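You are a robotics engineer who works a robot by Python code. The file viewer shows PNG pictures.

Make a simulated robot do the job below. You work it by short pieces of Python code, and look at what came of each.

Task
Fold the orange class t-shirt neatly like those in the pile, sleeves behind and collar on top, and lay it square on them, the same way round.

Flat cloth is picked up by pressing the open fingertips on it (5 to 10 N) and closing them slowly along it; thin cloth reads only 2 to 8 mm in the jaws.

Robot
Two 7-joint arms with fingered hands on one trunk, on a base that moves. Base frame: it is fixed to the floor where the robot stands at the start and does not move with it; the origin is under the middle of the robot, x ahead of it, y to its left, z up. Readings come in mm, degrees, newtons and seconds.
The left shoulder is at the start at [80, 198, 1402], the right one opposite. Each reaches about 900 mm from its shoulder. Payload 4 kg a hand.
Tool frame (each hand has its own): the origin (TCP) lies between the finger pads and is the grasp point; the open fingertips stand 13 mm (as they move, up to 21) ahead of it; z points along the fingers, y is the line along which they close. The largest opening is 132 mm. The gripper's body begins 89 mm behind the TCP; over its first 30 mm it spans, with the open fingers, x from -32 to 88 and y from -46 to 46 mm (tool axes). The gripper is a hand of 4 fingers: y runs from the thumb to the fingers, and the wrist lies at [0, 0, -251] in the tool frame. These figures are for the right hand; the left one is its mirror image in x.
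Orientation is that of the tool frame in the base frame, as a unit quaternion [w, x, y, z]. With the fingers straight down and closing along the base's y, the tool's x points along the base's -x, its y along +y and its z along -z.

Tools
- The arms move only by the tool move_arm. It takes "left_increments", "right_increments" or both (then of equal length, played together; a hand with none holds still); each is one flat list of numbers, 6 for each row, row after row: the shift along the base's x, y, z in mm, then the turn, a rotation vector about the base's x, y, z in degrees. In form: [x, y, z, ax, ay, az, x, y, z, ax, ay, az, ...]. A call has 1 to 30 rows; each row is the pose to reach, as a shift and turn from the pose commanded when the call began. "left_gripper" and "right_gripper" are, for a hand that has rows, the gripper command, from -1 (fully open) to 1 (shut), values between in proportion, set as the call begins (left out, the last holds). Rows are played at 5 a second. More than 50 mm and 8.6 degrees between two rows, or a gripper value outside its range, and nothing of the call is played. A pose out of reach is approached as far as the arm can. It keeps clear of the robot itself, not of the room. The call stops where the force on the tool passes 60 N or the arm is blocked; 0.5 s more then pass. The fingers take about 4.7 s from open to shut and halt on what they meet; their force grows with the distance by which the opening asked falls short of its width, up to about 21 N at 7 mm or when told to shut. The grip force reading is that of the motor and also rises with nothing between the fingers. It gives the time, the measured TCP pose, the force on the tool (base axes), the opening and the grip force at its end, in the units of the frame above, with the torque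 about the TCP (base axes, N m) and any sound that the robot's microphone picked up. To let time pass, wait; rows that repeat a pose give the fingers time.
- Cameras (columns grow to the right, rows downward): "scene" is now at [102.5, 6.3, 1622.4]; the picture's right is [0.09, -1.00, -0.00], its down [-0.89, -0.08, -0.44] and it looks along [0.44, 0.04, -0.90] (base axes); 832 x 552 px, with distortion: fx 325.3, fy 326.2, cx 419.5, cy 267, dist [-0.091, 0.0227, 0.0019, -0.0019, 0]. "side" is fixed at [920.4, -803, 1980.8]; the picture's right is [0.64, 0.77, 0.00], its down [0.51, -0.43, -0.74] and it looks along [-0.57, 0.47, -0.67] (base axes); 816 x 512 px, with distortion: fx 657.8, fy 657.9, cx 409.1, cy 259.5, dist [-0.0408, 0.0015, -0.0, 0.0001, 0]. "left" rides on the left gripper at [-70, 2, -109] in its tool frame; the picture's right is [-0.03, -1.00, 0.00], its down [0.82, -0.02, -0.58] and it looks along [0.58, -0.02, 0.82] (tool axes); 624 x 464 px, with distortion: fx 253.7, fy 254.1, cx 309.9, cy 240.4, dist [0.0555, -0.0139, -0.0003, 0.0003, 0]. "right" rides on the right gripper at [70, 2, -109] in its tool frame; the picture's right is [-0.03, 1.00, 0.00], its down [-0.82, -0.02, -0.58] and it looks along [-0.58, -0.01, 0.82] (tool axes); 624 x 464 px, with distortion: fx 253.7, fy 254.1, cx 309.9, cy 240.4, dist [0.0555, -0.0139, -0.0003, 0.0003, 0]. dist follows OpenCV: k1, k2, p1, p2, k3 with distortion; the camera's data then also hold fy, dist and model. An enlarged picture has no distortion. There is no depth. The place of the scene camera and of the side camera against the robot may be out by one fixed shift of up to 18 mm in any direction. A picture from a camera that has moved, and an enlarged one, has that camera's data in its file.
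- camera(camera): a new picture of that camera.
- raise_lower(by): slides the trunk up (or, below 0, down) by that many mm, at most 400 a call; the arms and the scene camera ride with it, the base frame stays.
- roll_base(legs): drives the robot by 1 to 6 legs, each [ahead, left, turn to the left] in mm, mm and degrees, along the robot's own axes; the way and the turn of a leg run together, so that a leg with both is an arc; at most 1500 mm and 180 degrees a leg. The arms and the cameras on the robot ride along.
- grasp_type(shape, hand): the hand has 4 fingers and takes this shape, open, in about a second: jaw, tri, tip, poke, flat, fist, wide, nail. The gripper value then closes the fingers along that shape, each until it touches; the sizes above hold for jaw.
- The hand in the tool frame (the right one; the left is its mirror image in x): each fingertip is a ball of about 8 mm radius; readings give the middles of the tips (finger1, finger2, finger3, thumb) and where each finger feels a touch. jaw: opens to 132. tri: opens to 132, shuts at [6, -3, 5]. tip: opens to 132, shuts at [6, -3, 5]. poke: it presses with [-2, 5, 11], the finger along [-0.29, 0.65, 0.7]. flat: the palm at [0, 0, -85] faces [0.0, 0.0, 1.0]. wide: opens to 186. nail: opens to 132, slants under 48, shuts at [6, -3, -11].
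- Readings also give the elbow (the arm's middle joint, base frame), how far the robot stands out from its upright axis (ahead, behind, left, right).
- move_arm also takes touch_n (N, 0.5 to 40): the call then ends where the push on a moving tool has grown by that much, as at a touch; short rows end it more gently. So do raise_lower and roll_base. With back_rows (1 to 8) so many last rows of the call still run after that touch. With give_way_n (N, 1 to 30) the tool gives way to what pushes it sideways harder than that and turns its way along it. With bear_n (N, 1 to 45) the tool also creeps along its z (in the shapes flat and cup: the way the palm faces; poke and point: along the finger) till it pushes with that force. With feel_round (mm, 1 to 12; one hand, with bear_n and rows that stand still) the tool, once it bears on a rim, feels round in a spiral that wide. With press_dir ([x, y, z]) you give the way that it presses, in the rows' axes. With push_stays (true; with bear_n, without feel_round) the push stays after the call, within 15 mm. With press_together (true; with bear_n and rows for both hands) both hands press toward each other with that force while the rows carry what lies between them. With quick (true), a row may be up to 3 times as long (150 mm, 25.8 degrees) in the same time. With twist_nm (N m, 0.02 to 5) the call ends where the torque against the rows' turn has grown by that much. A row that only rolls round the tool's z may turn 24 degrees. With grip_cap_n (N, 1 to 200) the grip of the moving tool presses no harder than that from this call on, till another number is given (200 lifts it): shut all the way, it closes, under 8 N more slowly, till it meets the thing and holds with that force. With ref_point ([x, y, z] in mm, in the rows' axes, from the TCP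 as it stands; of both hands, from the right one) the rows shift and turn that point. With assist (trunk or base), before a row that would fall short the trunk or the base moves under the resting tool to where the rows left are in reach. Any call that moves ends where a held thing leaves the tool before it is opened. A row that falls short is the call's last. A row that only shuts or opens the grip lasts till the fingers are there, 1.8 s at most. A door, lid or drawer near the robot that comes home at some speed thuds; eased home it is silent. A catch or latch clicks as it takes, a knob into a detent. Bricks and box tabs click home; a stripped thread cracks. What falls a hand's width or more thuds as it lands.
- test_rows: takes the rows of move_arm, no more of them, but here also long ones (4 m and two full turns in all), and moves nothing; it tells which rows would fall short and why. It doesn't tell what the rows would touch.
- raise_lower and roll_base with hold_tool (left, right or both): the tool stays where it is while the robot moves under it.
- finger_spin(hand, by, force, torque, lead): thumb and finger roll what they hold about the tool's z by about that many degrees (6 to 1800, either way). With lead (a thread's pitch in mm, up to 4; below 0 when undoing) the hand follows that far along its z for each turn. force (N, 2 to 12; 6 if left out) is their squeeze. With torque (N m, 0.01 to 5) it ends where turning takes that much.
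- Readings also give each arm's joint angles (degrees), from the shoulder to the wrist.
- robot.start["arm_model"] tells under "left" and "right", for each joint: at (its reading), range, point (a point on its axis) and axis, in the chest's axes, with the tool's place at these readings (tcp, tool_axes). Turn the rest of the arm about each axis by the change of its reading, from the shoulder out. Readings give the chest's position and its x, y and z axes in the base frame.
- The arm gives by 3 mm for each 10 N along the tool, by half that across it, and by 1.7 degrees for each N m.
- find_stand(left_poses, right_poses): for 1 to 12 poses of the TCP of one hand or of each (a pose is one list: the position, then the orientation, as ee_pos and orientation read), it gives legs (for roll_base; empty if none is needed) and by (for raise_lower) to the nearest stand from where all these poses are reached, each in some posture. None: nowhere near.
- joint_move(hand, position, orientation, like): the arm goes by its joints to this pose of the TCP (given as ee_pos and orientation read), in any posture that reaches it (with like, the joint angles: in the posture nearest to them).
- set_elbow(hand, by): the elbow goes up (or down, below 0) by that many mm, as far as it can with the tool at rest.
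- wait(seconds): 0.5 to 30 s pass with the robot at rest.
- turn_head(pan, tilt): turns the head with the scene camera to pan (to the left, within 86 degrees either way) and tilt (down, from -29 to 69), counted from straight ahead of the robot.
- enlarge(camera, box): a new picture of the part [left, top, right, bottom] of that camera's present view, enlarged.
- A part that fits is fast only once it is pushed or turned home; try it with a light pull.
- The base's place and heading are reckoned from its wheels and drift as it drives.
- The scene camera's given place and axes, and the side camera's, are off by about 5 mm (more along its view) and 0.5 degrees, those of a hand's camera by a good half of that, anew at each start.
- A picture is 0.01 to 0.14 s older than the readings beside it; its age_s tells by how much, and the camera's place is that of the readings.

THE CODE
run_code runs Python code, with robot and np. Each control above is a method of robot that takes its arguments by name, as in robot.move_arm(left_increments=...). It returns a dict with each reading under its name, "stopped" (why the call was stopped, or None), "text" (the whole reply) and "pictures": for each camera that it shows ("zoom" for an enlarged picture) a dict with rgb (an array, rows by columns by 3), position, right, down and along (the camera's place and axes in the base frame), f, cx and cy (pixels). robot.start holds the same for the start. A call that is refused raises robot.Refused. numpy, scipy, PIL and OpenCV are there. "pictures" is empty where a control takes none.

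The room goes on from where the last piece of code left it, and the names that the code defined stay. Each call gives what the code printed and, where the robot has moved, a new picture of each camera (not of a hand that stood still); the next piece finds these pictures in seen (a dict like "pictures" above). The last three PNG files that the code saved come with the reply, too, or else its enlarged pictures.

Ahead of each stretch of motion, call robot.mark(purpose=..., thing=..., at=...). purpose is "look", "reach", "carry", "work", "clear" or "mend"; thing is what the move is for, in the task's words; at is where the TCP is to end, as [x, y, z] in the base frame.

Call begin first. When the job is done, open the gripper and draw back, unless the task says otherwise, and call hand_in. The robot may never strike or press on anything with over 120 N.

Request:
begin()

```text
The code runs in /workdir/runs/start0.
t: 0.0
left_ee_pos: [345.4, 177.0, 1045.0]
left_orientation: [-0.001, -0.001, 1.0, 0.0]
left_contact_force: [0.0, 0.0, 0.0]
left_ft_torque: [0.0, 0.0, 0.0]
left_width: 131.8
left_finger_force: 0.1
left_shape: jaw
left_fingertips: [[-17.6, 74.4, 5.3], [18.3, 73.4, 5.0], [18.1, -74.6, 4.9], [-18.3, -74.3, 4.8]]
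left_joint angles: [-4.4, -60.3, 93.1, 82.9, 113.0, 156.0, -152.5]
left_elbow: [55.0, 199.0, 1197.0]
right_ee_pos: [343.3, -181.2, 1055.1]
right_orientation: [-0.001, 0.0, 1.0, 0.0]
right_contact_force: [0.0, 0.0, 0.0]
right_ft_torque: [0.0, 0.0, 0.0]
right_width: 131.8
right_finger_force: 0.0
right_shape: jaw
right_fingertips: [[17.1, 74.6, 5.3], [-17.9, 74.0, 5.7], [-17.6, -73.9, 5.5], [18.5, -74.1, 4.4]]
right_joint angles: [-3.5, -59.5, 92.5, 85.0, 105.8, 163.9, 19.4]
right_elbow: [57.1, -199.0, 1195.0]
trunk travel left (down, up): [-811.0, 29.0]
robot x, y, heading: [-1.2, -0.6, 0.2]
stands out: [440.0, 280.0, 280.0, 280.0]
chest position: [0.9, -0.0, 1401.5]
chest axes: [[1.0, 0.0, -0.0007], [0.0, 1.0, 0.0], [0.0007, 0.0, 1.0]]
head pan, tilt: [5.0, 63.8]
at 0 s; pictures: scene, right, left, side
```

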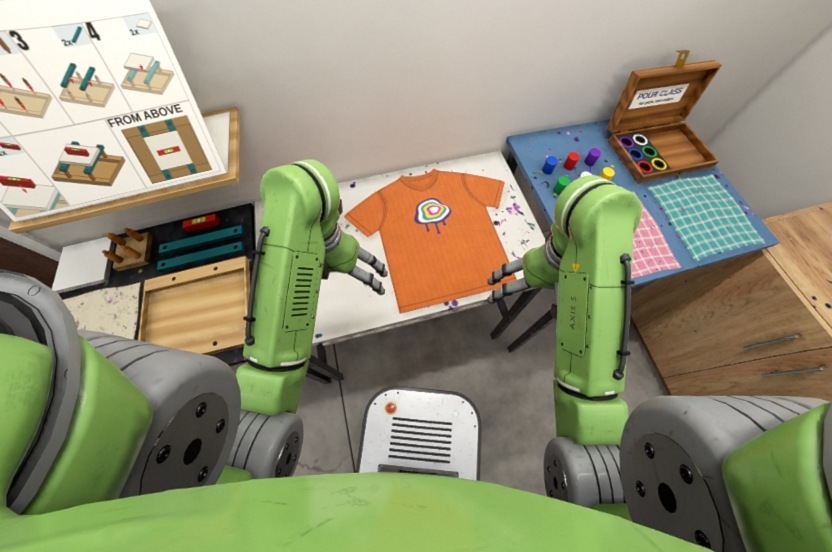

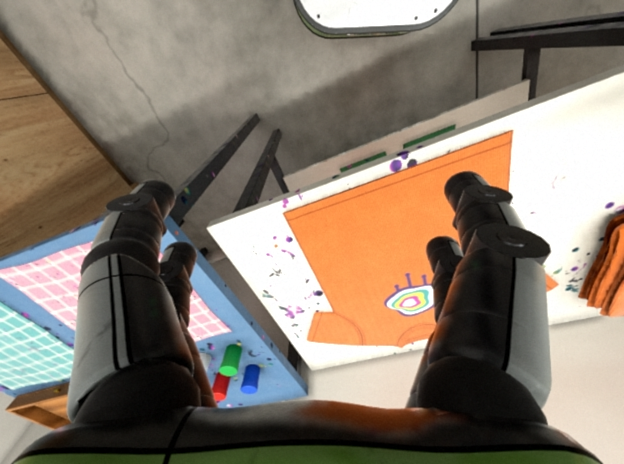

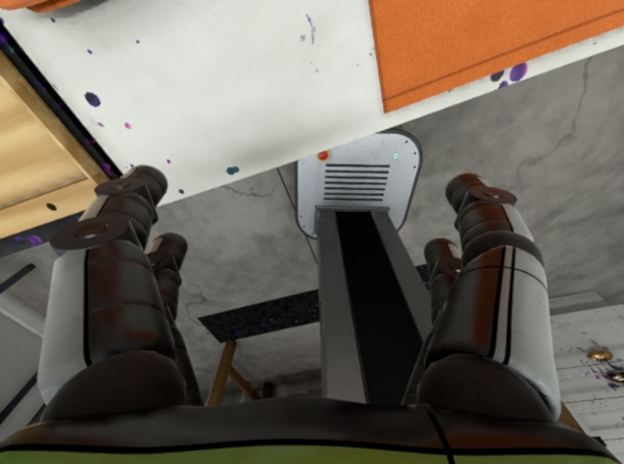

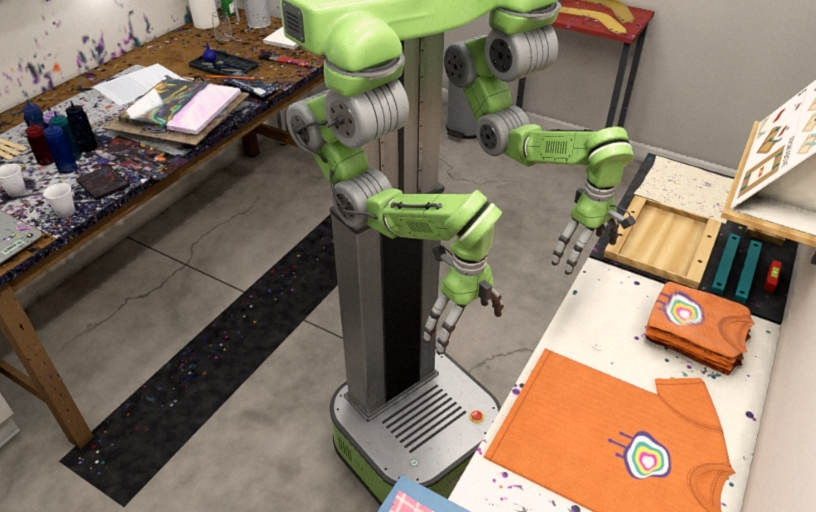

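```python
print(robot.start.keys())
for k,v in robot.start['pictures'].items():
    print(k,{a:(b if a!='rgb' else b.shape) for a,b in v.items()})
print(robot.start['arm_model'])
r=robot.enlarge(camera='side',box=[620,260,780,390])
r2=robot.enlarge(camera='side',box=[470,320,780,512])
r3=robot.enlarge(camera='scene',box=[320,140,560,330])
print(r['text'])
Z1=r['pictures']['zoom'];Z2=r2['pictures']['zoom'];Z3=r3['pictures']['zoom']
print({a:(b if a!='rgb' else b.shape) for a,b in Z1.items()})
```

```text
dict_keys(['stopped', 'text', 't', 'left_ee_pos', 'left_orientation', 'left_contact_force', 'left_ft_torque', 'left_width', 'left_finger_force', 'left_shape', 'left_fingertips', 'left_joint angles', 'left_elbow', 'right_ee_pos', 'right_orientation', 'right_contact_force', 'right_ft_torque', 'right_width', 'right_finger_force', 'right_shape', 'right_fingertips', 'right_joint angles', 'right_elbow', 'trunk travel left (down, up)', 'robot x, y, heading', 'stands out', 'chest position', 'chest axes', 'head pan, tilt', 'pictures', 'arm_model'])
scene {'position': array([ 102.5,    6.3, 1622.4]), 'right': array([ 8.800e-02, -9.961e-01, -1.000e-04]), 'down': array([-0.894 , -0.0789, -0.4411]), 'along': array([ 0.4394,  0.0389, -0.8975]), 'f': 325.3, 'cx': 419.5, 'cy': 267.0, 'fy': 326.2, 'dist': array([-0.091 ,  0.0227,  0.0019, -0.0019,  0.    ]), 'model': 'radial', 'age_s': 0.032, 'rgb': (552, 832, 3)}
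right {'position': array([ 274.1, -179.7, 1163.3]), 'right': array([2.520e-02, 9.997e-01, 9.000e-04]), 'down': array([ 0.8176, -0.0211,  0.5753]), 'along': array([ 0.5753, -0.0138, -0.8179]), 'f': 253.7, 'cx': 309.9, 'cy': 240.4, 'fy': 254.1, 'dist': array([ 0.0555, -0.0139, -0.0003,  0.0003,  0.    ]), 'model': 'radial', 'age_s': 0.039, 'rgb': (464, 624, 3)}
left {'position': array([ 414.9,  179.4, 1153.3]), 'right': array([ 2.800e-02, -9.996e-01, -3.000e-04]), 'down': array([-0.8137, -0.023 ,  0.5809]), 'along': array([-0.5806, -0.0159, -0.8141]), 'f': 253.7, 'cx': 309.9, 'cy': 240.4, 'fy': 254.1, 'dist': array([ 0.0555, -0.0139, -0.0003,  0.0003,  0.    ]), 'model': 'radial', 'age_s': 0.046, 'rgb': (464, 624, 3)}
side {'position': array([ 920.4, -803. , 1980.8]), 'right': array([0.638, 0.77 , 0.   ]), 'down': array([ 0.5143, -0.4261, -0.7443]), 'along': array([-0.5731,  0.4748, -0.6679]), 'f': 657.8, 'cx': 409.1, 'cy': 259.5, 'fy': 657.9, 'dist': array([-0.0408,  0.0015, -0.    ,  0.0001,  0.    ]), 'model': 'radial', 'age_s': 0.048, 'rgb': (512, 816, 3)}
{'left': {'at': [-4.4, -60.35, 93.13, 82.92, 113.04, 156.03, -152.46], 'range': [[-107.0, 107.0], [-66.0, 124.0], [-26.0, 95.0], [2.0, 147.0], [-164.0, 164.0], [-164.0, 164.0], [-172.0, 172.0]], 'point': [[79.0, 197.5, 100.2], [79.1, 197.5, 0.2], [-66.4, 208.7, -83.0], [54.6, 199.4, -204.6], [157.8, 191.5, -194.7], [344.2, 177.2, -104.6], [344.1, 177.1, -174.6]], 'axis': [[-0.0007, 0.0, 1.0], [-0.0767, -0.9971, 0.0], [-0.0767, -0.9971, 0.0], [-0.0767, -0.9971, 0.0], [-0.8981, 0.0691, -0.4342], [-0.7683, 0.3989, 0.5006], [0.0008, 0.0004, 1.0]], 'slides': [False, False, False, False, False, False, False], 'tcp': [344.0, 177.1, -355.9], 'tool_axes': [[-1.0, -0.0023, 0.0008], [-0.0023, 1.0, -0.0004], [-0.0008, -0.0004, -1.0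]]}, 'right': {'at': [-3.54, -59.53, 92.53, 85.03, 105.83, 163.88, 19.38], 'range': [[-107.0, 107.0], [-66.0, 124.0], [-26.0, 95.0], [2.0, 147.0], [-164.0, 164.0], [-164.0, 164.0], [-172.0, 172.0]], 'point': [[79.0, -197.5, 100.2], [79.1, -197.5, 0.2], [-65.3, -206.5, -85.1], [56.2, -198.9, -206.2], [159.1, -192.6, -192.1], [341.8, -181.3, -94.4], [341.9, -181.3, -164.4]], 'axis': [[0.0007, 0.0, -1.0], [0.0617, -0.9981, 0.0001], [0.0617, -0.9981, 0.0001], [0.0617, -0.9981, 0.0001], [0.8807, 0.0545, 0.4705], [0.8172, 0.2871, -0.4998], [0.0004, 0.0002, -1.0]], 'slides': [False, False, False, False, False, False, False], 'tcp': [341.9, -181.2, -345.8], 'tool_axes': [[-1.0, 0.0004, -0.0004], [0.0004, 1.0, 0.0002], [0.0004, 0.0002, -1.0]]}}
3.86 times; it has an f, cx and cy of its own
{'position': array([ 920.4, -803. , 1980.8]), 'right': array([0.638, 0.77 , 0.   ]), 'down': array([ 0.5143, -0.4261, -0.7443]), 'along': array([-0.5731,  0.4748, -0.6679]), 'f': 2542.2, 'cx': -728.8, 'cy': -2.0, 'age_s': 0.048, 'rgb': (510, 816, 3)}
at 0 s; pictures: 002_zoom.png, 003_zoom.png, 004_zoom.png
```

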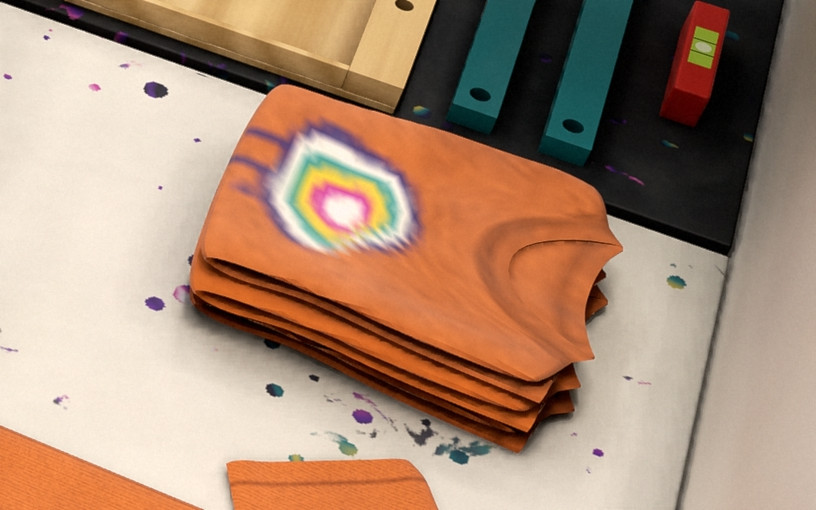

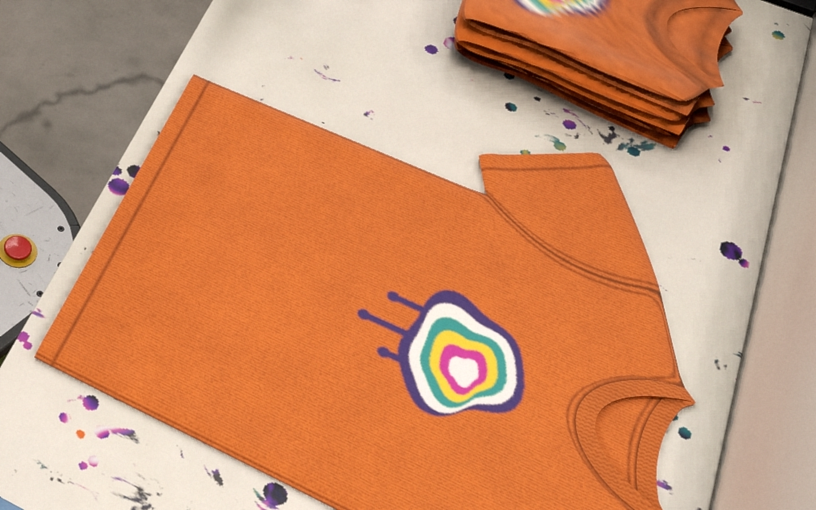

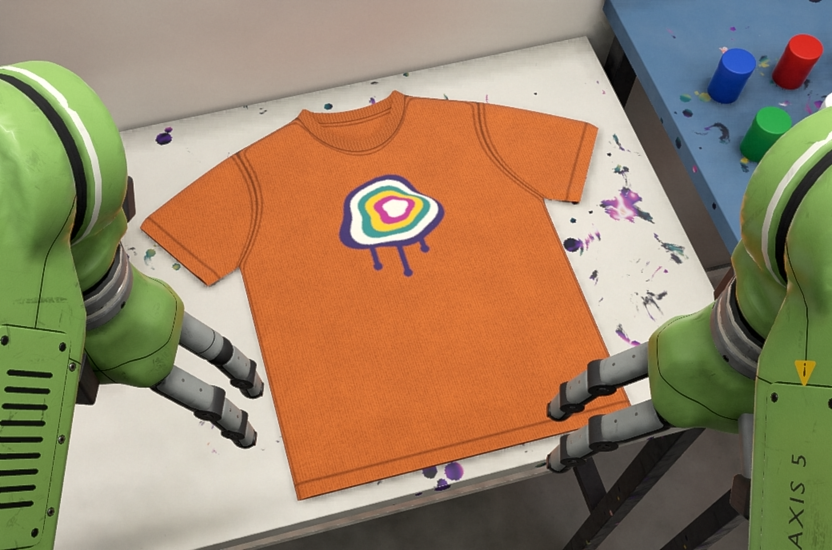

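```python
import cv2
from PIL import Image
from scipy.spatial.transform import Rotation as Rot
def ray(c,u,v):
    fy=c.get('fy',c['f'])
    if 'dist' in c and c['dist'] is not None:
        K=np.array([[c['f'],0,c['cx']],[0,fy,c['cy']],[0,0,1]])
        p=cv2.undistortPointsIter(np.array([[[u,v]]],float),K,np.array(c['dist'],float),None,None,(3,50,1e-9))[0,0]
    else:
        p=[(u-c['cx'])/c['f'],(v-c['cy'])/fy]
    d=p[0]*np.array(c['right'])+p[1]*np.array(c['down'])+np.array(c['along'])
    return np.array(c['position'],float),d/np.linalg.norm(d)
def onz(c,u,v,z):
    o,d=ray(c,u,v); return o+d*(z-o[2])/d[2]
def tri(*obs):
    A=np.zeros((3,3));b=np.zeros(3);rs=[]
    for c,u,v in obs:
        o,d=ray(c,u,v);M=np.eye(3)-np.outer(d,d);A+=M;b+=M@o;rs.append((o,M))
    p=np.linalg.solve(A,b)
    return p,[round(float(np.linalg.norm(M@(p-o))),1) for o,M in rs]
def proj(c,P):
    P=np.atleast_2d(P)-np.array(c['position'])
    x=P@np.array(c['right']);y=P@np.array(c['down']);z=P@np.array(c['along'])
    x=x/z;y=y/z
    if 'dist' in c and c['dist'] is not None:
        k1,k2,p1,p2,k3=c['dist'];r2=x*x+y*y;g=1+k1*r2+k2*r2**2+k3*r2**3
        x,y=x*g+2*p1*x*y+p2*(r2+2*x*x),y*g+p1*(r2+2*y*y)+2*p2*x*y
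    return np.stack([c['f']*x+c['cx'],c.get('fy',c['f'])*y+c['cy']],1)
S0=robot.start['pictures']
np.set_printoptions(precision=1,suppress=True)
print('hemL',tri((Z2,194,74),(Z3,298,500),(S0['left'],385,113),(S0['right'],513,130)))
print('hemL hand',tri((S0['left'],385,113),(S0['right'],513,130)))
print('hemL fixed',tri((Z2,194,74),(Z3,298,500)))
print('hemR',tri((Z2,35,356),(S0['right'],283,213)))
print('sleeveL top',tri((Z2,604,153),(Z3,140,226)))
print('sleeveL bot',tri((Z2,480,155),(Z3,208,286)))
print('pitL',tri((Z2,485,194),(Z3,241,267)))
print('collarL',tri((Z2,694,402),(Z3,303,109)))
print('logo',tri((Z2,463,371),(Z3,396,208),(S0['right'],409,300)))
r=robot.enlarge(camera='right',box=[500,180,624,340]);Z4=r['pictures']['zoom']
r=robot.enlarge(camera='right',box=[190,100,570,390]);Z5=r['pictures']['zoom']
r=robot.enlarge(camera='left',box=[0,0,200,150]);Z6=r['pictures']['zoom']
```

```text
hemL (array([359. ,  81.6, 805.9]), [6.8, 4.5, 4.7, 1.7])
hemL hand (array([360.2,  84.3, 799.6]), [0.5, 0.5])
hemL fixed (array([358.2,  77.6, 813.8]), [4.2, 4.2])
hemR (array([ 467.6, -229.8,  807.9]), [3.4, 3.4])
sleeveL top (array([642.4, 278.5, 818. ]), [3.7, 3.7])
sleeveL bot (array([575.9, 195.4, 817.2]), [3.8, 3.8])
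pitL (array([602.3, 165.2, 815.8]), [3.9, 3.9])
collarL (array([816.5, 124. , 816.7]), [5.2, 5.2])
logo (array([688.2,  13.4, 807.7]), [2.6, 9.5, 7.6])
at 0 s; pictures: 005_zoom.png, 006_zoom.png, 007_zoom.png
```

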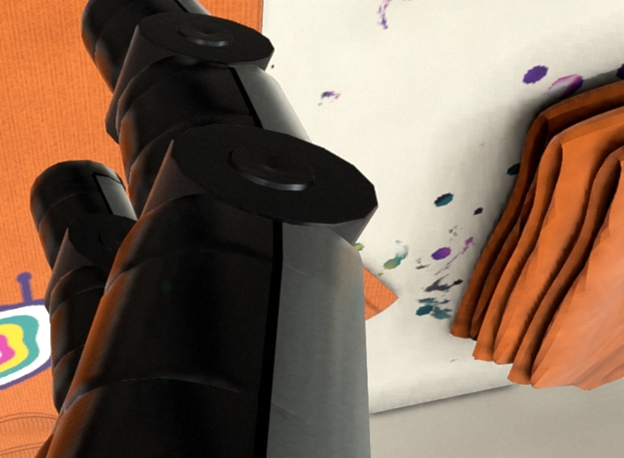

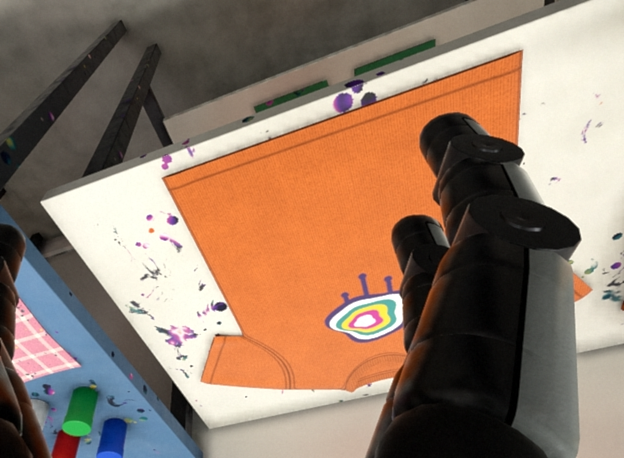

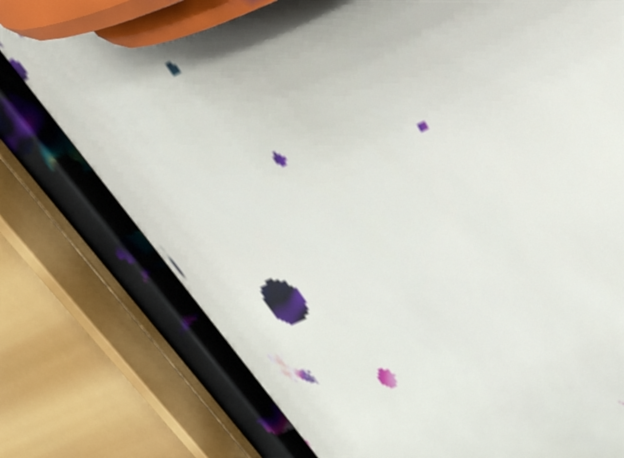

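```python
def ortho(c,z,xr=(250,950),yr=(-400,600),s=1.0,grid=True):
    # picture: up = +x, left = +y
    xs=np.arange(xr[1],xr[0],-1/s);ys=np.arange(yr[1],yr[0],-1/s)
    X,Y=np.meshgrid(xs,ys,indexing='ij')
    P=np.stack([X.ravel(),Y.ravel(),np.full(X.size,z)],1)
    uv=proj(c,P).astype(np.float32)
    dep=(P-np.array(c['position']))@np.array(c['along'])
    uv[dep<=10]=-100
    im=cv2.remap(np.ascontiguousarray(c['rgb']),uv[:,0].reshape(X.shape),uv[:,1].reshape(X.shape),cv2.INTER_CUBIC)
    if grid:
        for x in range(int(np.ceil(xr[0]/100)*100),xr[1],100):
            v=int((xr[1]-x)*s);cv2.line(im,(0,v),(im.shape[1],v),(0,160,255),1);cv2.putText(im,str(x),(2,v-2),0,0.45,(0,0,255),1)
        for y in range(int(np.ceil(yr[0]/100)*100),yr[1],100):
            u=int((yr[1]-y)*s);cv2.line(im,(u,0),(u,im.shape[0]),(0,160,255),1);cv2.putText(im,str(y),(u+2,12),0,0.45,(0,0,255),1)
    return im
def save(im,n): Image.fromarray(im).save(n)
save(ortho(S0['side'],802),'o_side.png');save(ortho(Z3,802),'o_scene.png')
a=ortho(S0['right'],802);b=ortho(S0['left'],802)
save((a//2+b//2),'o_hand.png')
```

```text
at 0 s; pictures: o_side.png, o_scene.png, o_hand.png
```

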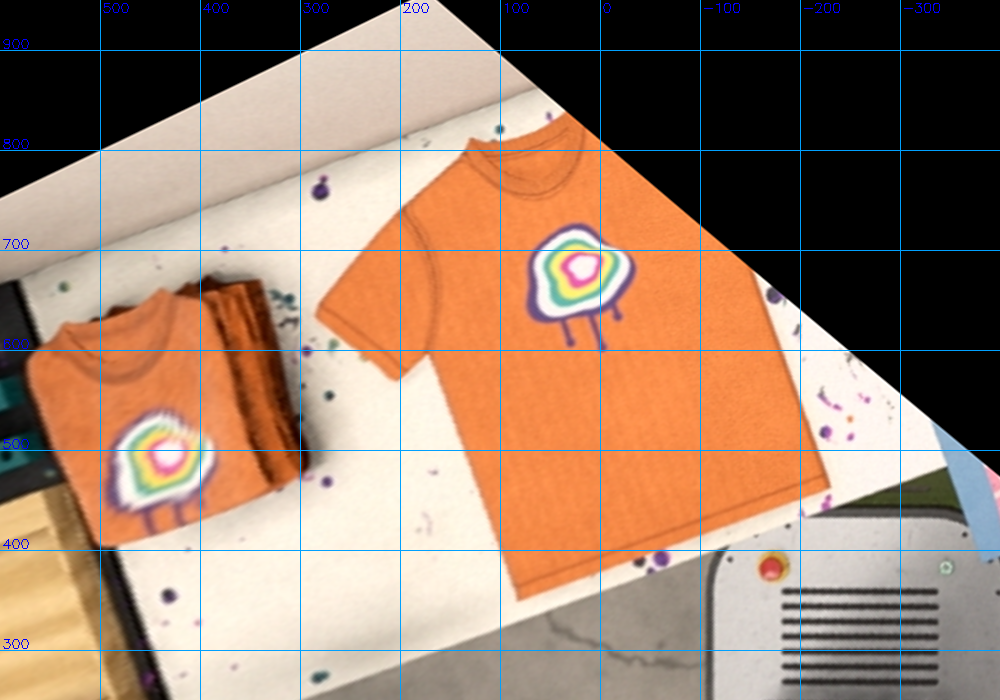

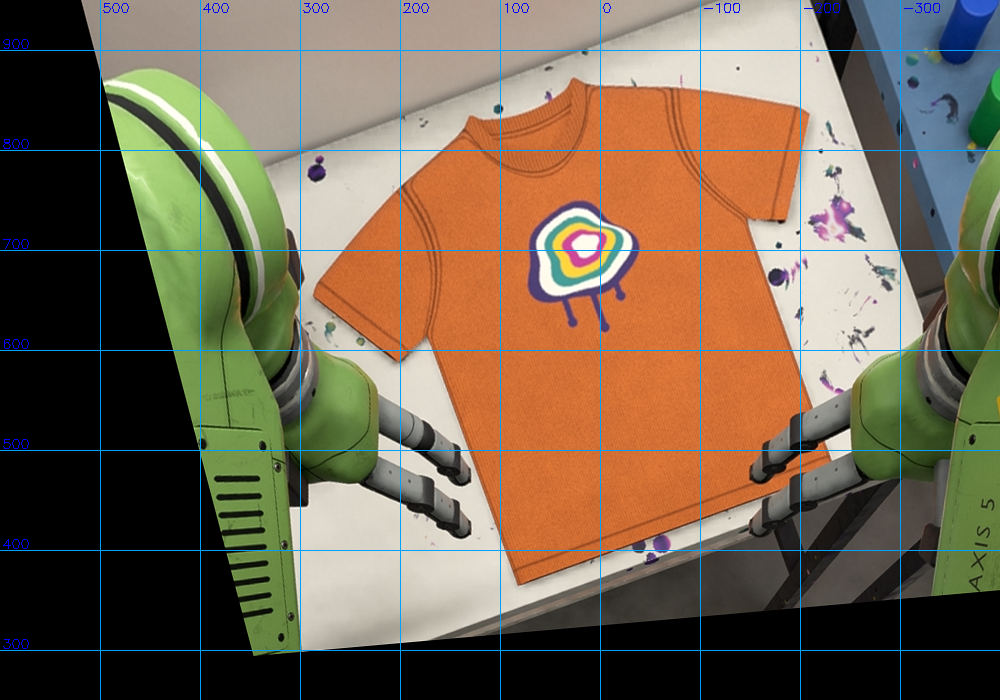

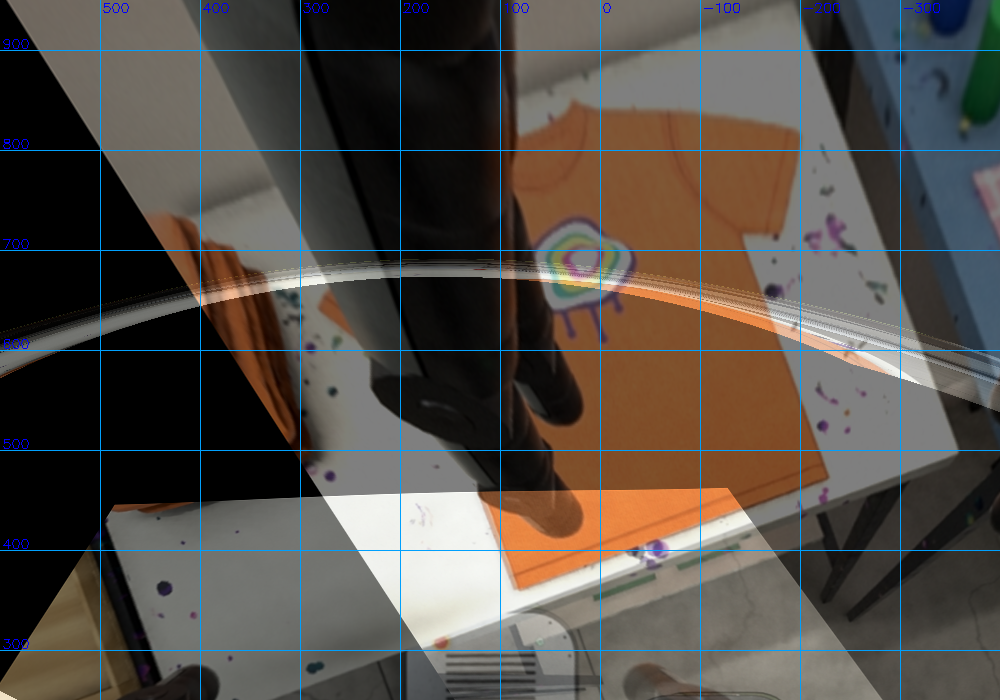

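```python
r=robot.enlarge(camera='side',box=[635,275,765,380]);Z7=r['pictures']['zoom']
r=robot.enlarge(camera='left',box=[340,40,460,130]);Z8=r['pictures']['zoom']
r=robot.enlarge(camera='right',box=[170,0,624,240]);Z9=r['pictures']['zoom']
```

```text
at 0 s; pictures: 008_zoom.png, 009_zoom.png, 010_zoom.png
```

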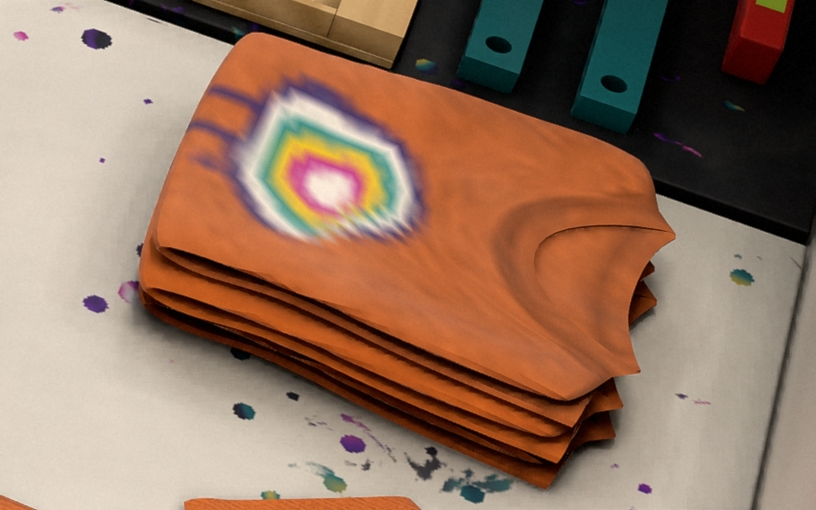

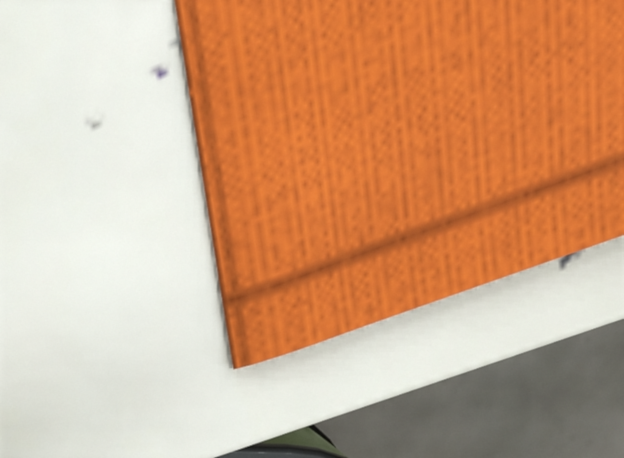

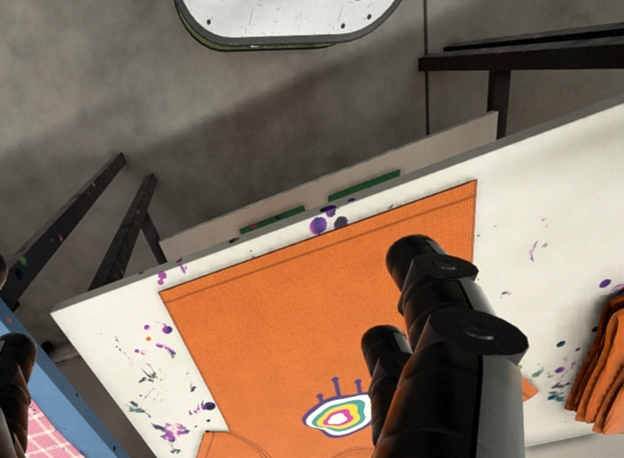

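```python
from scipy.optimize import least_squares
# correspondences on the table plane (pixel in each picture)
pts={
 'hemL':[('L8',233,368),('R',523,50),('side2',194,74),('scene',298,500)],
 'hemR':[('R',164,179),('side2',35,356)],
 'purple':[('R',343,102),('side2',118,187),('scene',454,470)],
 'dark':[('R',219,306),('side2',274,494),('scene',571,244)],
 'slRtop':[('R',200,382),('scene',599,127)],
 'slRbot':[('R',215,335),('scene',579,203)],
 'tabFR':[('R',210,427),('scene',586,37)],
 'slLtop':[('R4',399,298),('side2',604,153),('scene',140,226)],
 'logo':[('R',366,320),('side2',463,371),('scene',396,208)],
 'blob':[('side2',731,250),('scene',164,136)],
 'spot1':[('L6',284,301),('side1',155,89)],
 'spot2':[('L6',387,378),('side1',95,87)],
 'spot3':[('R4',535,74),('side1',154,303)],
 'spot4':[('R4',443,200),('side1',274,390)],
 'spot5':[('R4',441,253),('side1',362,416)],
}
cams={'L8':(Z8,0),'L6':(Z6,0),'R':(Z5,1),'R4':(Z4,1),'side2':(Z2,2),'side1':(Z1,2),'scene':(Z3,3)}
def adj(c,p):
    c=dict(c);R=Rot.from_rotvec(np.radians(p[3:6])).as_matrix()
    c['position']=np.array(c['position'])+p[:3]
    for k in('right','down','along'):c[k]=R@np.array(c[k])
    return c
names=list(pts);oncloth={'hemL','hemR','slRtop','slRbot','slLtop','logo'}
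def res(x):
    cp=x[:24].reshape(4,6);z=x[24];P=x[25:].reshape(-1,2);r=[]
    for i,n in enumerate(names):
        X=np.r_[P[i],z+(3 if n in oncloth else 0)]
        for k,u,v in pts[n]:
            c,j=cams[k];r+=list((proj(adj(c,cp[j]),X)[0]-[u,v])/1.5)
    for j,(a,b) in enumerate([(2.5,.3),(2.5,.3),(11,.5),(11,.5)]):
        r+=list(cp[j,:3]/a)+list(cp[j,3:]/b)
    return np.array(r)
x0=np.r_[np.zeros(24),800,np.concatenate([onz(cams[pts[n][0][0]][0],*pts[n][0][1:],800)[:2] for n in names])]
sol=least_squares(res,x0);CP=sol.x[:24].reshape(4,6);ZT=sol.x[24]
np.set_printoptions(precision=2,suppress=True)
print(CP,ZT,np.abs(sol.fun).max())
PP=dict(zip(names,sol.x[25:].reshape(-1,2)));print(PP)
O=(PP['hemL']+PP['hemR'])/2;vv=PP['hemL']-PP['hemR'];print('width',np.linalg.norm(vv));vv/=np.linalg.norm(vv)
TH=np.degrees(np.arctan2(-vv[0],vv[1]));print(O,TH)
U=np.array([vv[1],-vv[0],0]);V=np.array([vv[0],vv[1],0]);O3=np.r_[O,0]
def T(u,v,z): return O3+u*U+v*V+np.array([0,0,z])
def toT(p): p=np.array(p,float);return np.array([(p-O3)@U,(p-O3)@V,p[2]])
def orthoT(c,z,ur=(-100,560),vr=(-350,680),s=1.0,grid=50):
    us=np.arange(ur[1],ur[0],-1/s);vs=np.arange(vr[1],vr[0],-1/s)
    A,B=np.meshgrid(us,vs,indexing='ij')
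    P=O3+A.reshape(-1,1)*U+B.reshape(-1,1)*V+np.array([0,0,z])
    uv=proj(c,P).astype(np.float32)
    Q=P-np.array(c['position']);dep=Q@np.array(c['along'])
    uv[dep<=0.5*np.linalg.norm(Q,axis=1)]=-100
    im=cv2.remap(np.ascontiguousarray(c['rgb']),uv[:,0].reshape(A.shape),uv[:,1].reshape(A.shape),cv2.INTER_CUBIC)
    if grid:
        g=im.copy()
        for x in range(int(np.ceil(ur[0]/grid)*grid),ur[1],grid):
            v=int((ur[1]-x)*s);cv2.line(g,(0,v),(im.shape[1],v),(0,120,255),1)
        for y in range(int(np.ceil(vr[0]/grid)*grid),vr[1],grid):
            u=int((vr[1]-y)*s);cv2.line(g,(u,0),(u,im.shape[0]),(0,120,255),1)
        im=cv2.addWeighted(im,0.55,g,0.45,0)
        for x in range(int(np.ceil(ur[0]/grid)*grid),ur[1],grid):
            cv2.putText(im,str(x),(2,int((ur[1]-x)*s)-2),0,0.4,(0,0,255),1)
        for y in range(int(np.ceil(vr[0]/grid)*grid),vr[1],grid):
            cv2.putText(im,str(y),(int((vr[1]-y)*s)+2,12),0,0.4,(0,0,255),1)
    return im
save(orthoT(adj(Z3,CP[3]),ZT+3),'a.png');save(orthoT(adj(S0['side'],CP[2]),ZT+3),'b.png')
print('robot',toT([0,0,0]))
sd=adj(Z7,CP[2]);rr=adj(Z4,CP[1])
for n,a,b in[('shR top',(570,398),(520,383)),('colR top',(640,373),(585,388)),('sh bottom',(548,487),(452,335))]:
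    p,e=tri((sd,*a),(rr,*b));print(n,toT(p),e)
r9=adj(Z9,CP[1])
print('footL',toT(onz(r9,420,62,20)),'footR',toT(onz(r9,122,155,20)),toT(onz(r9,151,176,20)))
for z in(150,250,350,500):print(z,toT(onz(r9,497,112,z)),toT(onz(r9,161,242,z)))
```

```text
[[ 0.67 -0.31 -0.37 -0.08 -0.07 -0.17]
 [-1.43  0.16  0.84  0.01 -0.2   0.03]
 [10.77  1.48 -3.59  0.11 -0.03  0.1 ]
 [ 3.97  1.39 -5.44  0.1   0.53  0.24]] 797.2602426117138 1.0643359108579433
{'hemL': array([360.18,  85.15]), 'hemR': array([ 474.95, -227.18]), 'purple': array([402.31, -57.58]), 'dark': array([ 666.03, -170.46]), 'slRtop': array([ 825.43, -201.89]), 'slRbot': array([ 718.31, -177.98]), 'tabFR': array([ 963.82, -189.96]), 'slLtop': array([646.57, 290.62]), 'logo': array([694.37,  19.5 ]), 'blob': array([768.97, 286.84]), 'spot1': array([363.12, 437.99]), 'spot2': array([335.72, 408.29]), 'spot3': array([477.48, 279.12]), 'spot4': array([564.32, 276.9 ]), 'spot5': array([608.56, 299.94])}
width 332.7518132484477
[417.57 -71.02] 20.17612413476589
robot [-367.45  210.68    0.  ]
shR top [383.84 302.66 851.69] [2.8, 2.8]
colR top [410.02 344.05 846.94] [0.2, 0.2]
sh bottom [391.89 298.51 801.11] [0.4, 0.4]
footL [ 11.62 484.65  20.  ] footR [ -76.04 -320.64   20.  ] [   5.93 -267.87   20.  ]
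150 [160.97 592.19 150.  ] [ 159.82 -295.16  150.  ]
250 [128.   528.68 250.  ] [ 126.96 -271.17  250.  ]
350 [ 95.02 465.17 350.  ] [  94.1  -247.18  350.  ]
500 [ 45.56 369.91 500.  ] [  44.8 -211.2  500. ]
at 0 s; pictures: a.png, b.png
```

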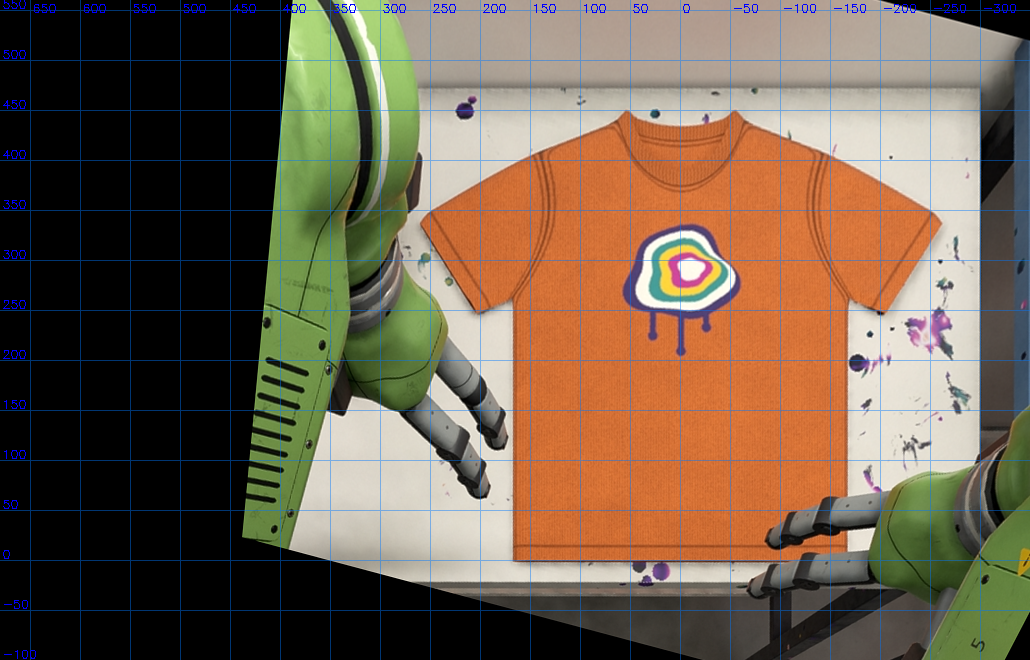

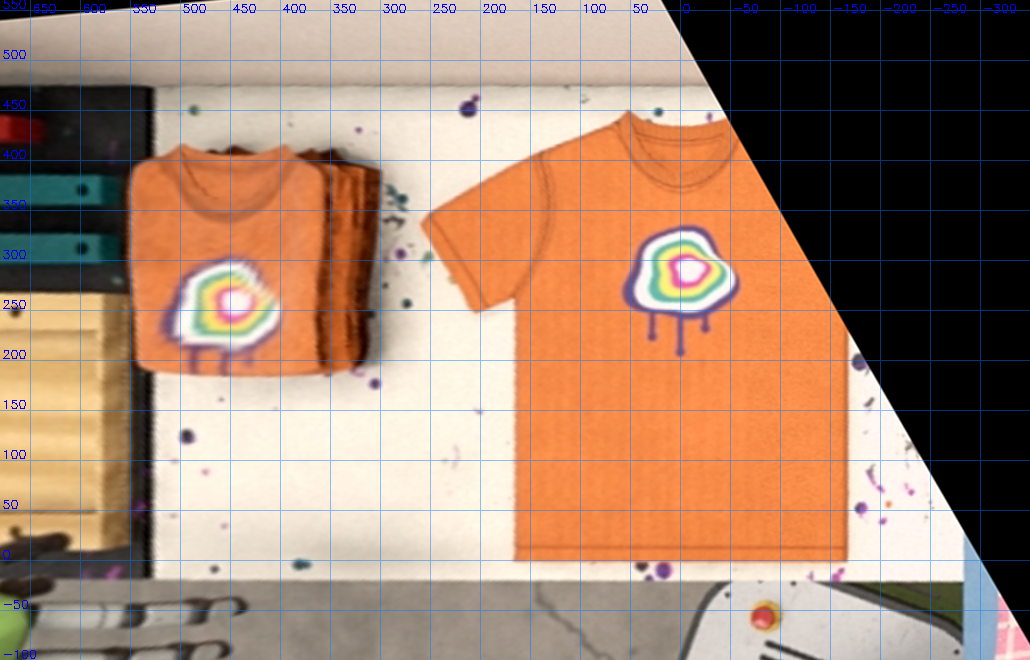

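```python
AM=robot.start['arm_model']
def fk(h,q):
    m=AM[h];R=np.eye(3);t=np.zeros(3);pts=[]
    for i in range(7):
        a=np.array(m['axis'][i]);p=np.array(m['point'][i]);pts.append(R@p+t)
        Ri=Rot.from_rotvec(a/np.linalg.norm(a)*np.radians(q[i]-m['at'][i])).as_matrix()
        t=R@(p-Ri@p)+t;R=R@Ri
    return R@np.array(m['tcp'])+t,R@np.array(m['tool_axes']).T,pts
def ik(h,p,R,q0=None):
    m=AM[h];lo,hi=np.array(m['range']).T;best=None
    seeds=[q0] if q0 is not None else [[0,-30,60,80,100,120,-60],[0,20,40,40,60,90,-60],[0,-50,90,100,100,160,-60]]
    for s in seeds:
        def f(q):
            a,B,_=fk(h,q);return np.r_[a-p,300*Rot.from_matrix(B@R.T).as_rotvec(),0.002*(q-(lo+hi)/2)]
        r=least_squares(f,np.clip(s,lo+2.1,hi-2.1),bounds=(lo+2,hi-2),max_nfev=60)
        e=np.linalg.norm(r.fun[:6])
        if best is None or e<best[0]:best=(e,r.x)
        if e<1:break
    return best
def Rloc(yaw,pitch=0,roll=0):
    # table-frame tool orientation: fingers down, tool y at angle yaw from u; pitch>0 leans the fingers toward the wall; roll>0 toward +v
    y=np.array([np.cos(np.radians(yaw)),np.sin(np.radians(yaw)),0]);z=np.array([0,0,-1.]);x=np.cross(y,z)
    return Rot.from_euler('x',roll,degrees=True).as_matrix()@Rot.from_euler('y',-pitch,degrees=True).as_matrix()@np.stack([x,y,z],1)
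for pitch in(0,15,30,45):
    print('pitch',pitch)
    for dz in(-140,-170,-200,-300,-400,-500,-590):
        print(dz,[x for x in range(200,900,50) if ik('right',np.array([x,-145,dz]),Rloc(180,pitch))[0]<2])
save(orthoT(adj(Z7,CP[2]),851,ur=(140,460),vr=(250,540),s=2.5),'a.png')
```

```text
pitch 0
-140 [650, 700]
-170 [650, 700]
-200 [600, 650, 700]
-300 [500, 550, 600, 650, 700]
-400 [200, 250, 300, 350, 400, 450, 500, 550, 600, 650, 700]
-500 [200, 250, 300, 350, 400, 450, 500, 550, 600, 650]
-590 [200, 250, 300, 350, 400, 450, 500, 550, 600]
pitch 15
-140 [600, 650, 700, 750]
-170 [600, 650, 700, 750]
-200 [550, 600, 650, 700, 750]
-300 [300, 350, 400, 450, 500, 550, 600, 650, 700, 750]
-400 [250, 300, 350, 400, 450, 500, 550, 600, 650, 700, 750]
-500 [200, 250, 300, 350, 400, 450, 500, 550, 600, 650, 700]
-590 [200, 250, 300, 350, 400, 450, 500, 550, 600, 650]
pitch 30
-140 [550, 600, 650, 700, 750, 800]
-170 [500, 550, 600, 650, 700, 750, 800, 850]
-200 [350, 400, 450, 500, 550, 600, 650, 700, 750, 800, 850]
-300 [300, 350, 400, 450, 500, 550, 600, 650, 700, 750, 800]
-400 [300, 350, 400, 450, 500, 550, 600, 650, 700, 750, 800]
-500 [200, 250, 300, 350, 400, 450, 500, 550, 600, 650, 700, 750]
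-590 [200, 250, 300, 350, 400, 450, 500, 550, 600, 650, 700]
pitch 45
-140 [350, 400, 450, 500, 550, 600, 650, 700, 750, 800, 850]
-170 [350, 400, 450, 500, 550, 600, 650, 700, 750, 800, 850]
-200 [350, 400, 450, 500, 550, 600, 650, 700, 750, 800, 850]
-300 [350, 400, 450, 500, 550, 600, 650, 700, 750, 800, 850]
-400 [250, 300, 350, 400, 450, 500, 550, 600, 650, 700, 750, 800, 850]
-500 [250, 300, 350, 400, 450, 500, 550, 600, 650, 700, 750, 800]
-590 [250, 300, 350, 400, 450, 500, 550, 600, 650, 700, 750]
at 0 s; pictures: a.png
```

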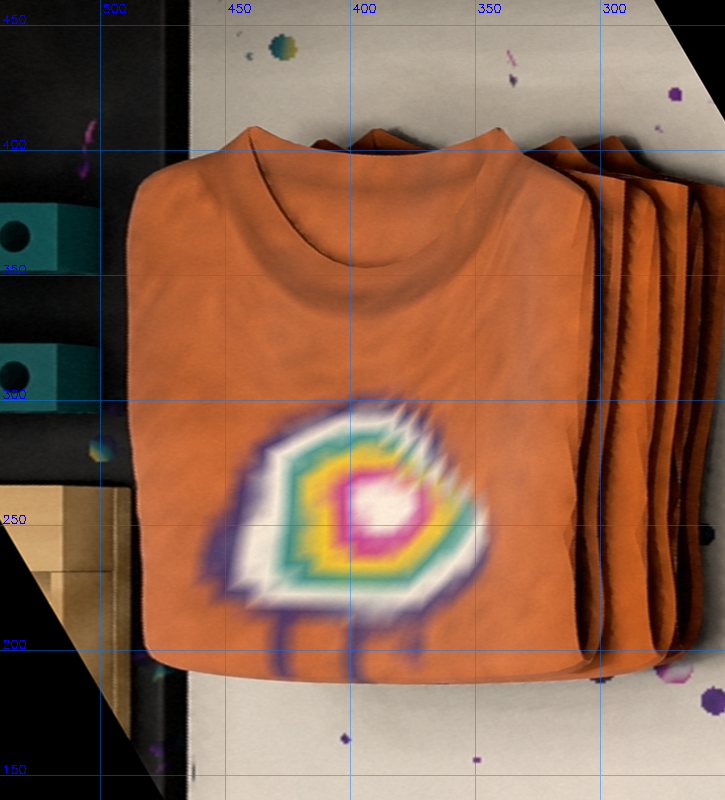

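```python
sc=adj(S0['scene'],CP[3]);sd=adj(S0['side'],CP[2])
p,e=tri((sc,390,407),(sd,476,416),(adj(S0['left'],CP[0]),323,156));print('estop',p,e)
zb=p[2]-15
for uv in[(358,470),(362,412),(385,388),(420,389),(455,392),(478,415),(481,470)]:print(onz(sc,*uv,zb))
def chest_frame(st):
    u,v,hd,z=st;return np.array([u,v,z]),Rot.from_euler('z',hd,degrees=True).as_matrix()
def segd(a,b,c,d):
    s=np.linspace(0,1,12)[:,None];A=a+(b-a)*s;B=c+(d-c)*s
    return np.min(np.linalg.norm(A[:,None]-B[None],axis=2))
def arms(st,pl,Rl,pr,Rr,ql=None,qr=None):
    c,Rc=chest_frame(st);out=[];ch=[]
    for h,p,R,q in(('left',pl,Rl,ql),('right',pr,Rr,qr)):
        e,q=ik(h,Rc.T@(np.array(p)-c),Rc.T@R,q);t,_,pts=fk(h,q);out.append((e,q));ch.append([pts[1],pts[2],pts[3],pts[5],t])
    d=min(segd(ch[0][i],ch[0][i+1],ch[1][j],ch[1][j+1]) for i in range(4) for j in range(4))
    return out,d
import itertools
for st in[(-240,90,0,1290),(-250,100,-15,1290),(-250,130,-20,1300),(-260,160,-25,1300),(-240,60,-15,1300),(-250,100,-20,1340)]:
    s=''
    for v,z in[(92,810),(-65,965),(-92,810),(55,950)]:
        up=z>900
        o,d=arms(st,[387,v,z],Rloc(-90,15 if up else 0),[28,v,z],Rloc(90,15 if up else 0))
        s+=f' | {o[0][0]:.0f} {o[1][0]:.0f} d{d:.0f}'
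    print(st,s)
```

```text
estop [142.56 126.42 252.46] [5.2, 3.3, 4.0]
[-85.57 222.31 237.46]
[117.07 239.13 237.46]
[215.95 160.89 237.46]
[225.32  20.01 237.46]
[ 226.12 -121.16  237.46]
[ 147.28 -216.11  237.46]
[ -44.3  -233.45  237.46]
(-240, 90, 0, 1290)  | 0 0 d131 | 0 0 d200 | 46 0 d224 | 0 0 d143
(-250, 100, -15, 1290)  | 0 0 d119 | 0 0 d199 | 15 0 d230 | 0 0 d141
(-250, 130, -20, 1300)  | 0 0 d133 | 0 0 d211 | 17 0 d241 | 0 0 d154
(-260, 160, -25, 1300)  | 0 0 d144 | 0 0 d219 | 23 0 d245 | 0 0 d163
(-240, 60, -15, 1300)  | 0 0 d97 | 0 0 d183 | 0 0 d209 | 0 0 d122
(-250, 100, -20, 1340)  | 0 0 d123 | 0 0 d201 | 17 0 d240 | 0 0 d140
at 0 s; pictures: none, as the robot has not moved
```

```python
RT=np.stack([U,V,[0,0,1]],1)
def q2R(q): return Rot.from_quat([q[1],q[2],q[3],q[0]]).as_matrix()
cur=robot.start
def inc(h,p,R,cur):
    return list(np.array(p)-np.array(cur[h+'_ee_pos']))+list(np.degrees(Rot.from_matrix(R@q2R(cur[h+'_orientation']).T).as_rotvec()))
def test_at(st,seq):
    c,Rc=chest_frame(st);c0=np.array(cur['chest position']);L=[];Rr=[]
    for pl,Rl,pr,R_ in seq:
        L+=inc('left',c0+Rc.T@(np.array(pl)-c),Rc.T@Rl,cur);Rr+=inc('right',c0+Rc.T@(np.array(pr)-c),Rc.T@R_,cur)
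    return robot.test_rows(left_increments=L,right_increments=Rr)['text']
def pair(v,z,pf=0,pn=0,rl=0,rn=0): return([387,v,z],Rloc(-90,pf,rl),[28,v,z],Rloc(90,pn,rn))
pre=([250,130,930],Rloc(-180,0),[60,-110,930],Rloc(90))
for st in[(-215,40,-5,1300),(-220,50,-10,1290),(-200,100,-15,1300)]:
    print(st,'R',test_at(st,[pre,pair(-92,860),pair(-92,810),pair(65,965,10,0,10,20),pair(-75,815,5,0,5,15)]))
for st in[(-225,175,0,1310),(-220,170,-10,1310),(-200,100,-15,1300)]:
    print(st,'L',test_at(st,[pre,pair(92,860),pair(92,810),pair(-55,950,15,0,-10,0),pair(75,815,0,0,-15,-10)]))
```

```text
(-215, 40, -5, 1300) R left hand would fall short: row 2, 3, 4, 5 (row 2: joint 4, 7 at its end (1 is at the shoulder); short by 105.0 mm and 106.0 degrees; another posture of the arm reaches the last pose; with assist the robot looks for a place from which the rows are in reach)
left fingertips at the last pose, as now bent (base frame): [[599.0, -136.0, 904.0], [635.0, -134.0, 907.0], [622.0, 13.0, 920.0], [586.0, 10.0, 917.0]]
right fingertips at the last pose, as now bent (base frame): [[228.0, -22.0, 931.0], [264.0, -19.0, 931.0], [276.0, -162.0, 893.0], [241.0, -165.0, 893.0]]
(-220, 50, -10, 1290) R left hand would fall short: row 2, 3, 4, 5 (row 2: joint 4, 7 at its end (1 is at the shoulder); short by 105.0 mm and 106.0 degrees; another posture of the arm reaches the last pose; with assist the robot looks for a place from which the rows are in reach)
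left fingertips at the last pose, as now bent (base frame): [[615.0, -93.0, 914.0], [651.0, -87.0, 917.0], [625.0, 58.0, 930.0], [590.0, 52.0, 927.0]]
right fingertips at the last pose, as now bent (base frame): [[236.0, -11.0, 941.0], [271.0, -5.0, 941.0], [296.0, -146.0, 903.0], [261.0, -152.0, 903.0]]
(-200, 100, -15, 1300) R left hand would fall short: row 2, 3, 4, 5 (row 2: joint 4, 7 at its end (1 is at the shoulder); short by 98.0 mm and 99.0 degrees; another posture of the arm reaches the last pose; with assist the robot looks for a place from which the rows are in reach)
left fingertips at the last pose, as now bent (base frame): [[615.0, -92.0, 904.0], [649.0, -83.0, 907.0], [611.0, 59.0, 920.0], [576.0, 50.0, 917.0]]
right fingertips at the last pose, as now bent (base frame): [[230.0, -44.0, 931.0], [264.0, -35.0, 931.0], [301.0, -173.0, 893.0], [266.0, -182.0, 893.0]]
(-225, 175, 0, 1310) L left hand would fall short: row 3, 4, 5 (row 3: the arm is stretched; short by 8.0 mm and 0.0 degrees; another posture of the arm reaches the last pose; with assist the robot looks for a place from which the rows are in reach)
right hand would fall short: row 1, 2, 4, 5 (row 1: the arm would meet the robot's body; short by 76.0 mm and 0.0 degrees; another posture of the arm reaches the last pose; with assist the robot looks for a place from which the rows are in reach)
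left fingertips at the last pose, as now bent (base frame): [[594.0, -173.0, 921.0], [630.0, -173.0, 921.0], [630.0, -30.0, 883.0], [594.0, -30.0, 883.0]]
right fingertips at the last pose, as now bent (base frame): [[235.0, -28.0, 889.0], [271.0, -28.0, 889.0], [271.0, -174.0, 915.0], [235.0, -174.0, 915.0]]
(-220, 170, -10, 1310) L left hand would fall short: row 2, 3, 4, 5 (row 2: joint 4, 7 at its end (1 is at the shoulder); short by 60.0 mm and 104.0 degrees; another posture of the arm reaches the last pose; with assist the robot looks for a place from which the rows are in reach)
right hand would fall short: row 1 (row 1: the arm would meet the robot's body; short by 6.0 mm and 1.0 degrees; another posture of the arm reaches the last pose; with assist the robot looks for a place from which the rows are in reach)
left fingertips at the last pose, as now bent (base frame): [[609.0, -63.0, 921.0], [645.0, -57.0, 921.0], [620.0, 84.0, 883.0], [585.0, 78.0, 883.0]]
right fingertips at the last pose, as now bent (base frame): [[231.0, 17.0, 889.0], [266.0, 24.0, 889.0], [291.0, -120.0, 915.0], [256.0, -126.0, 915.0]]
(-200, 100, -15, 1300) L left hand would fall short: row 2, 3, 4, 5 (row 2: joint 3, 7 at its end (1 is at the shoulder); short by 67.0 mm and 116.0 degrees; another posture of the arm reaches the last pose; with assist the robot looks for a place from which the rows are in reach)
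right hand would fall short: row 4 (row 4: joint 2, 6 at its end (1 is at the shoulder); short by 11.0 mm and 0.0 degrees; another posture of the arm reaches the last pose; with assist the robot looks for a place from which the rows are in reach)
left fingertips at the last pose, as now bent (base frame): [[575.0, 53.0, 931.0], [610.0, 62.0, 931.0], [573.0, 200.0, 893.0], [538.0, 191.0, 893.0]]
right fingertips at the last pose, as now bent (base frame): [[191.0, 100.0, 899.0], [226.0, 109.0, 899.0], [263.0, -32.0, 925.0], [229.0, -41.0, 925.0]]
at 0 s; pictures: scene, side
```

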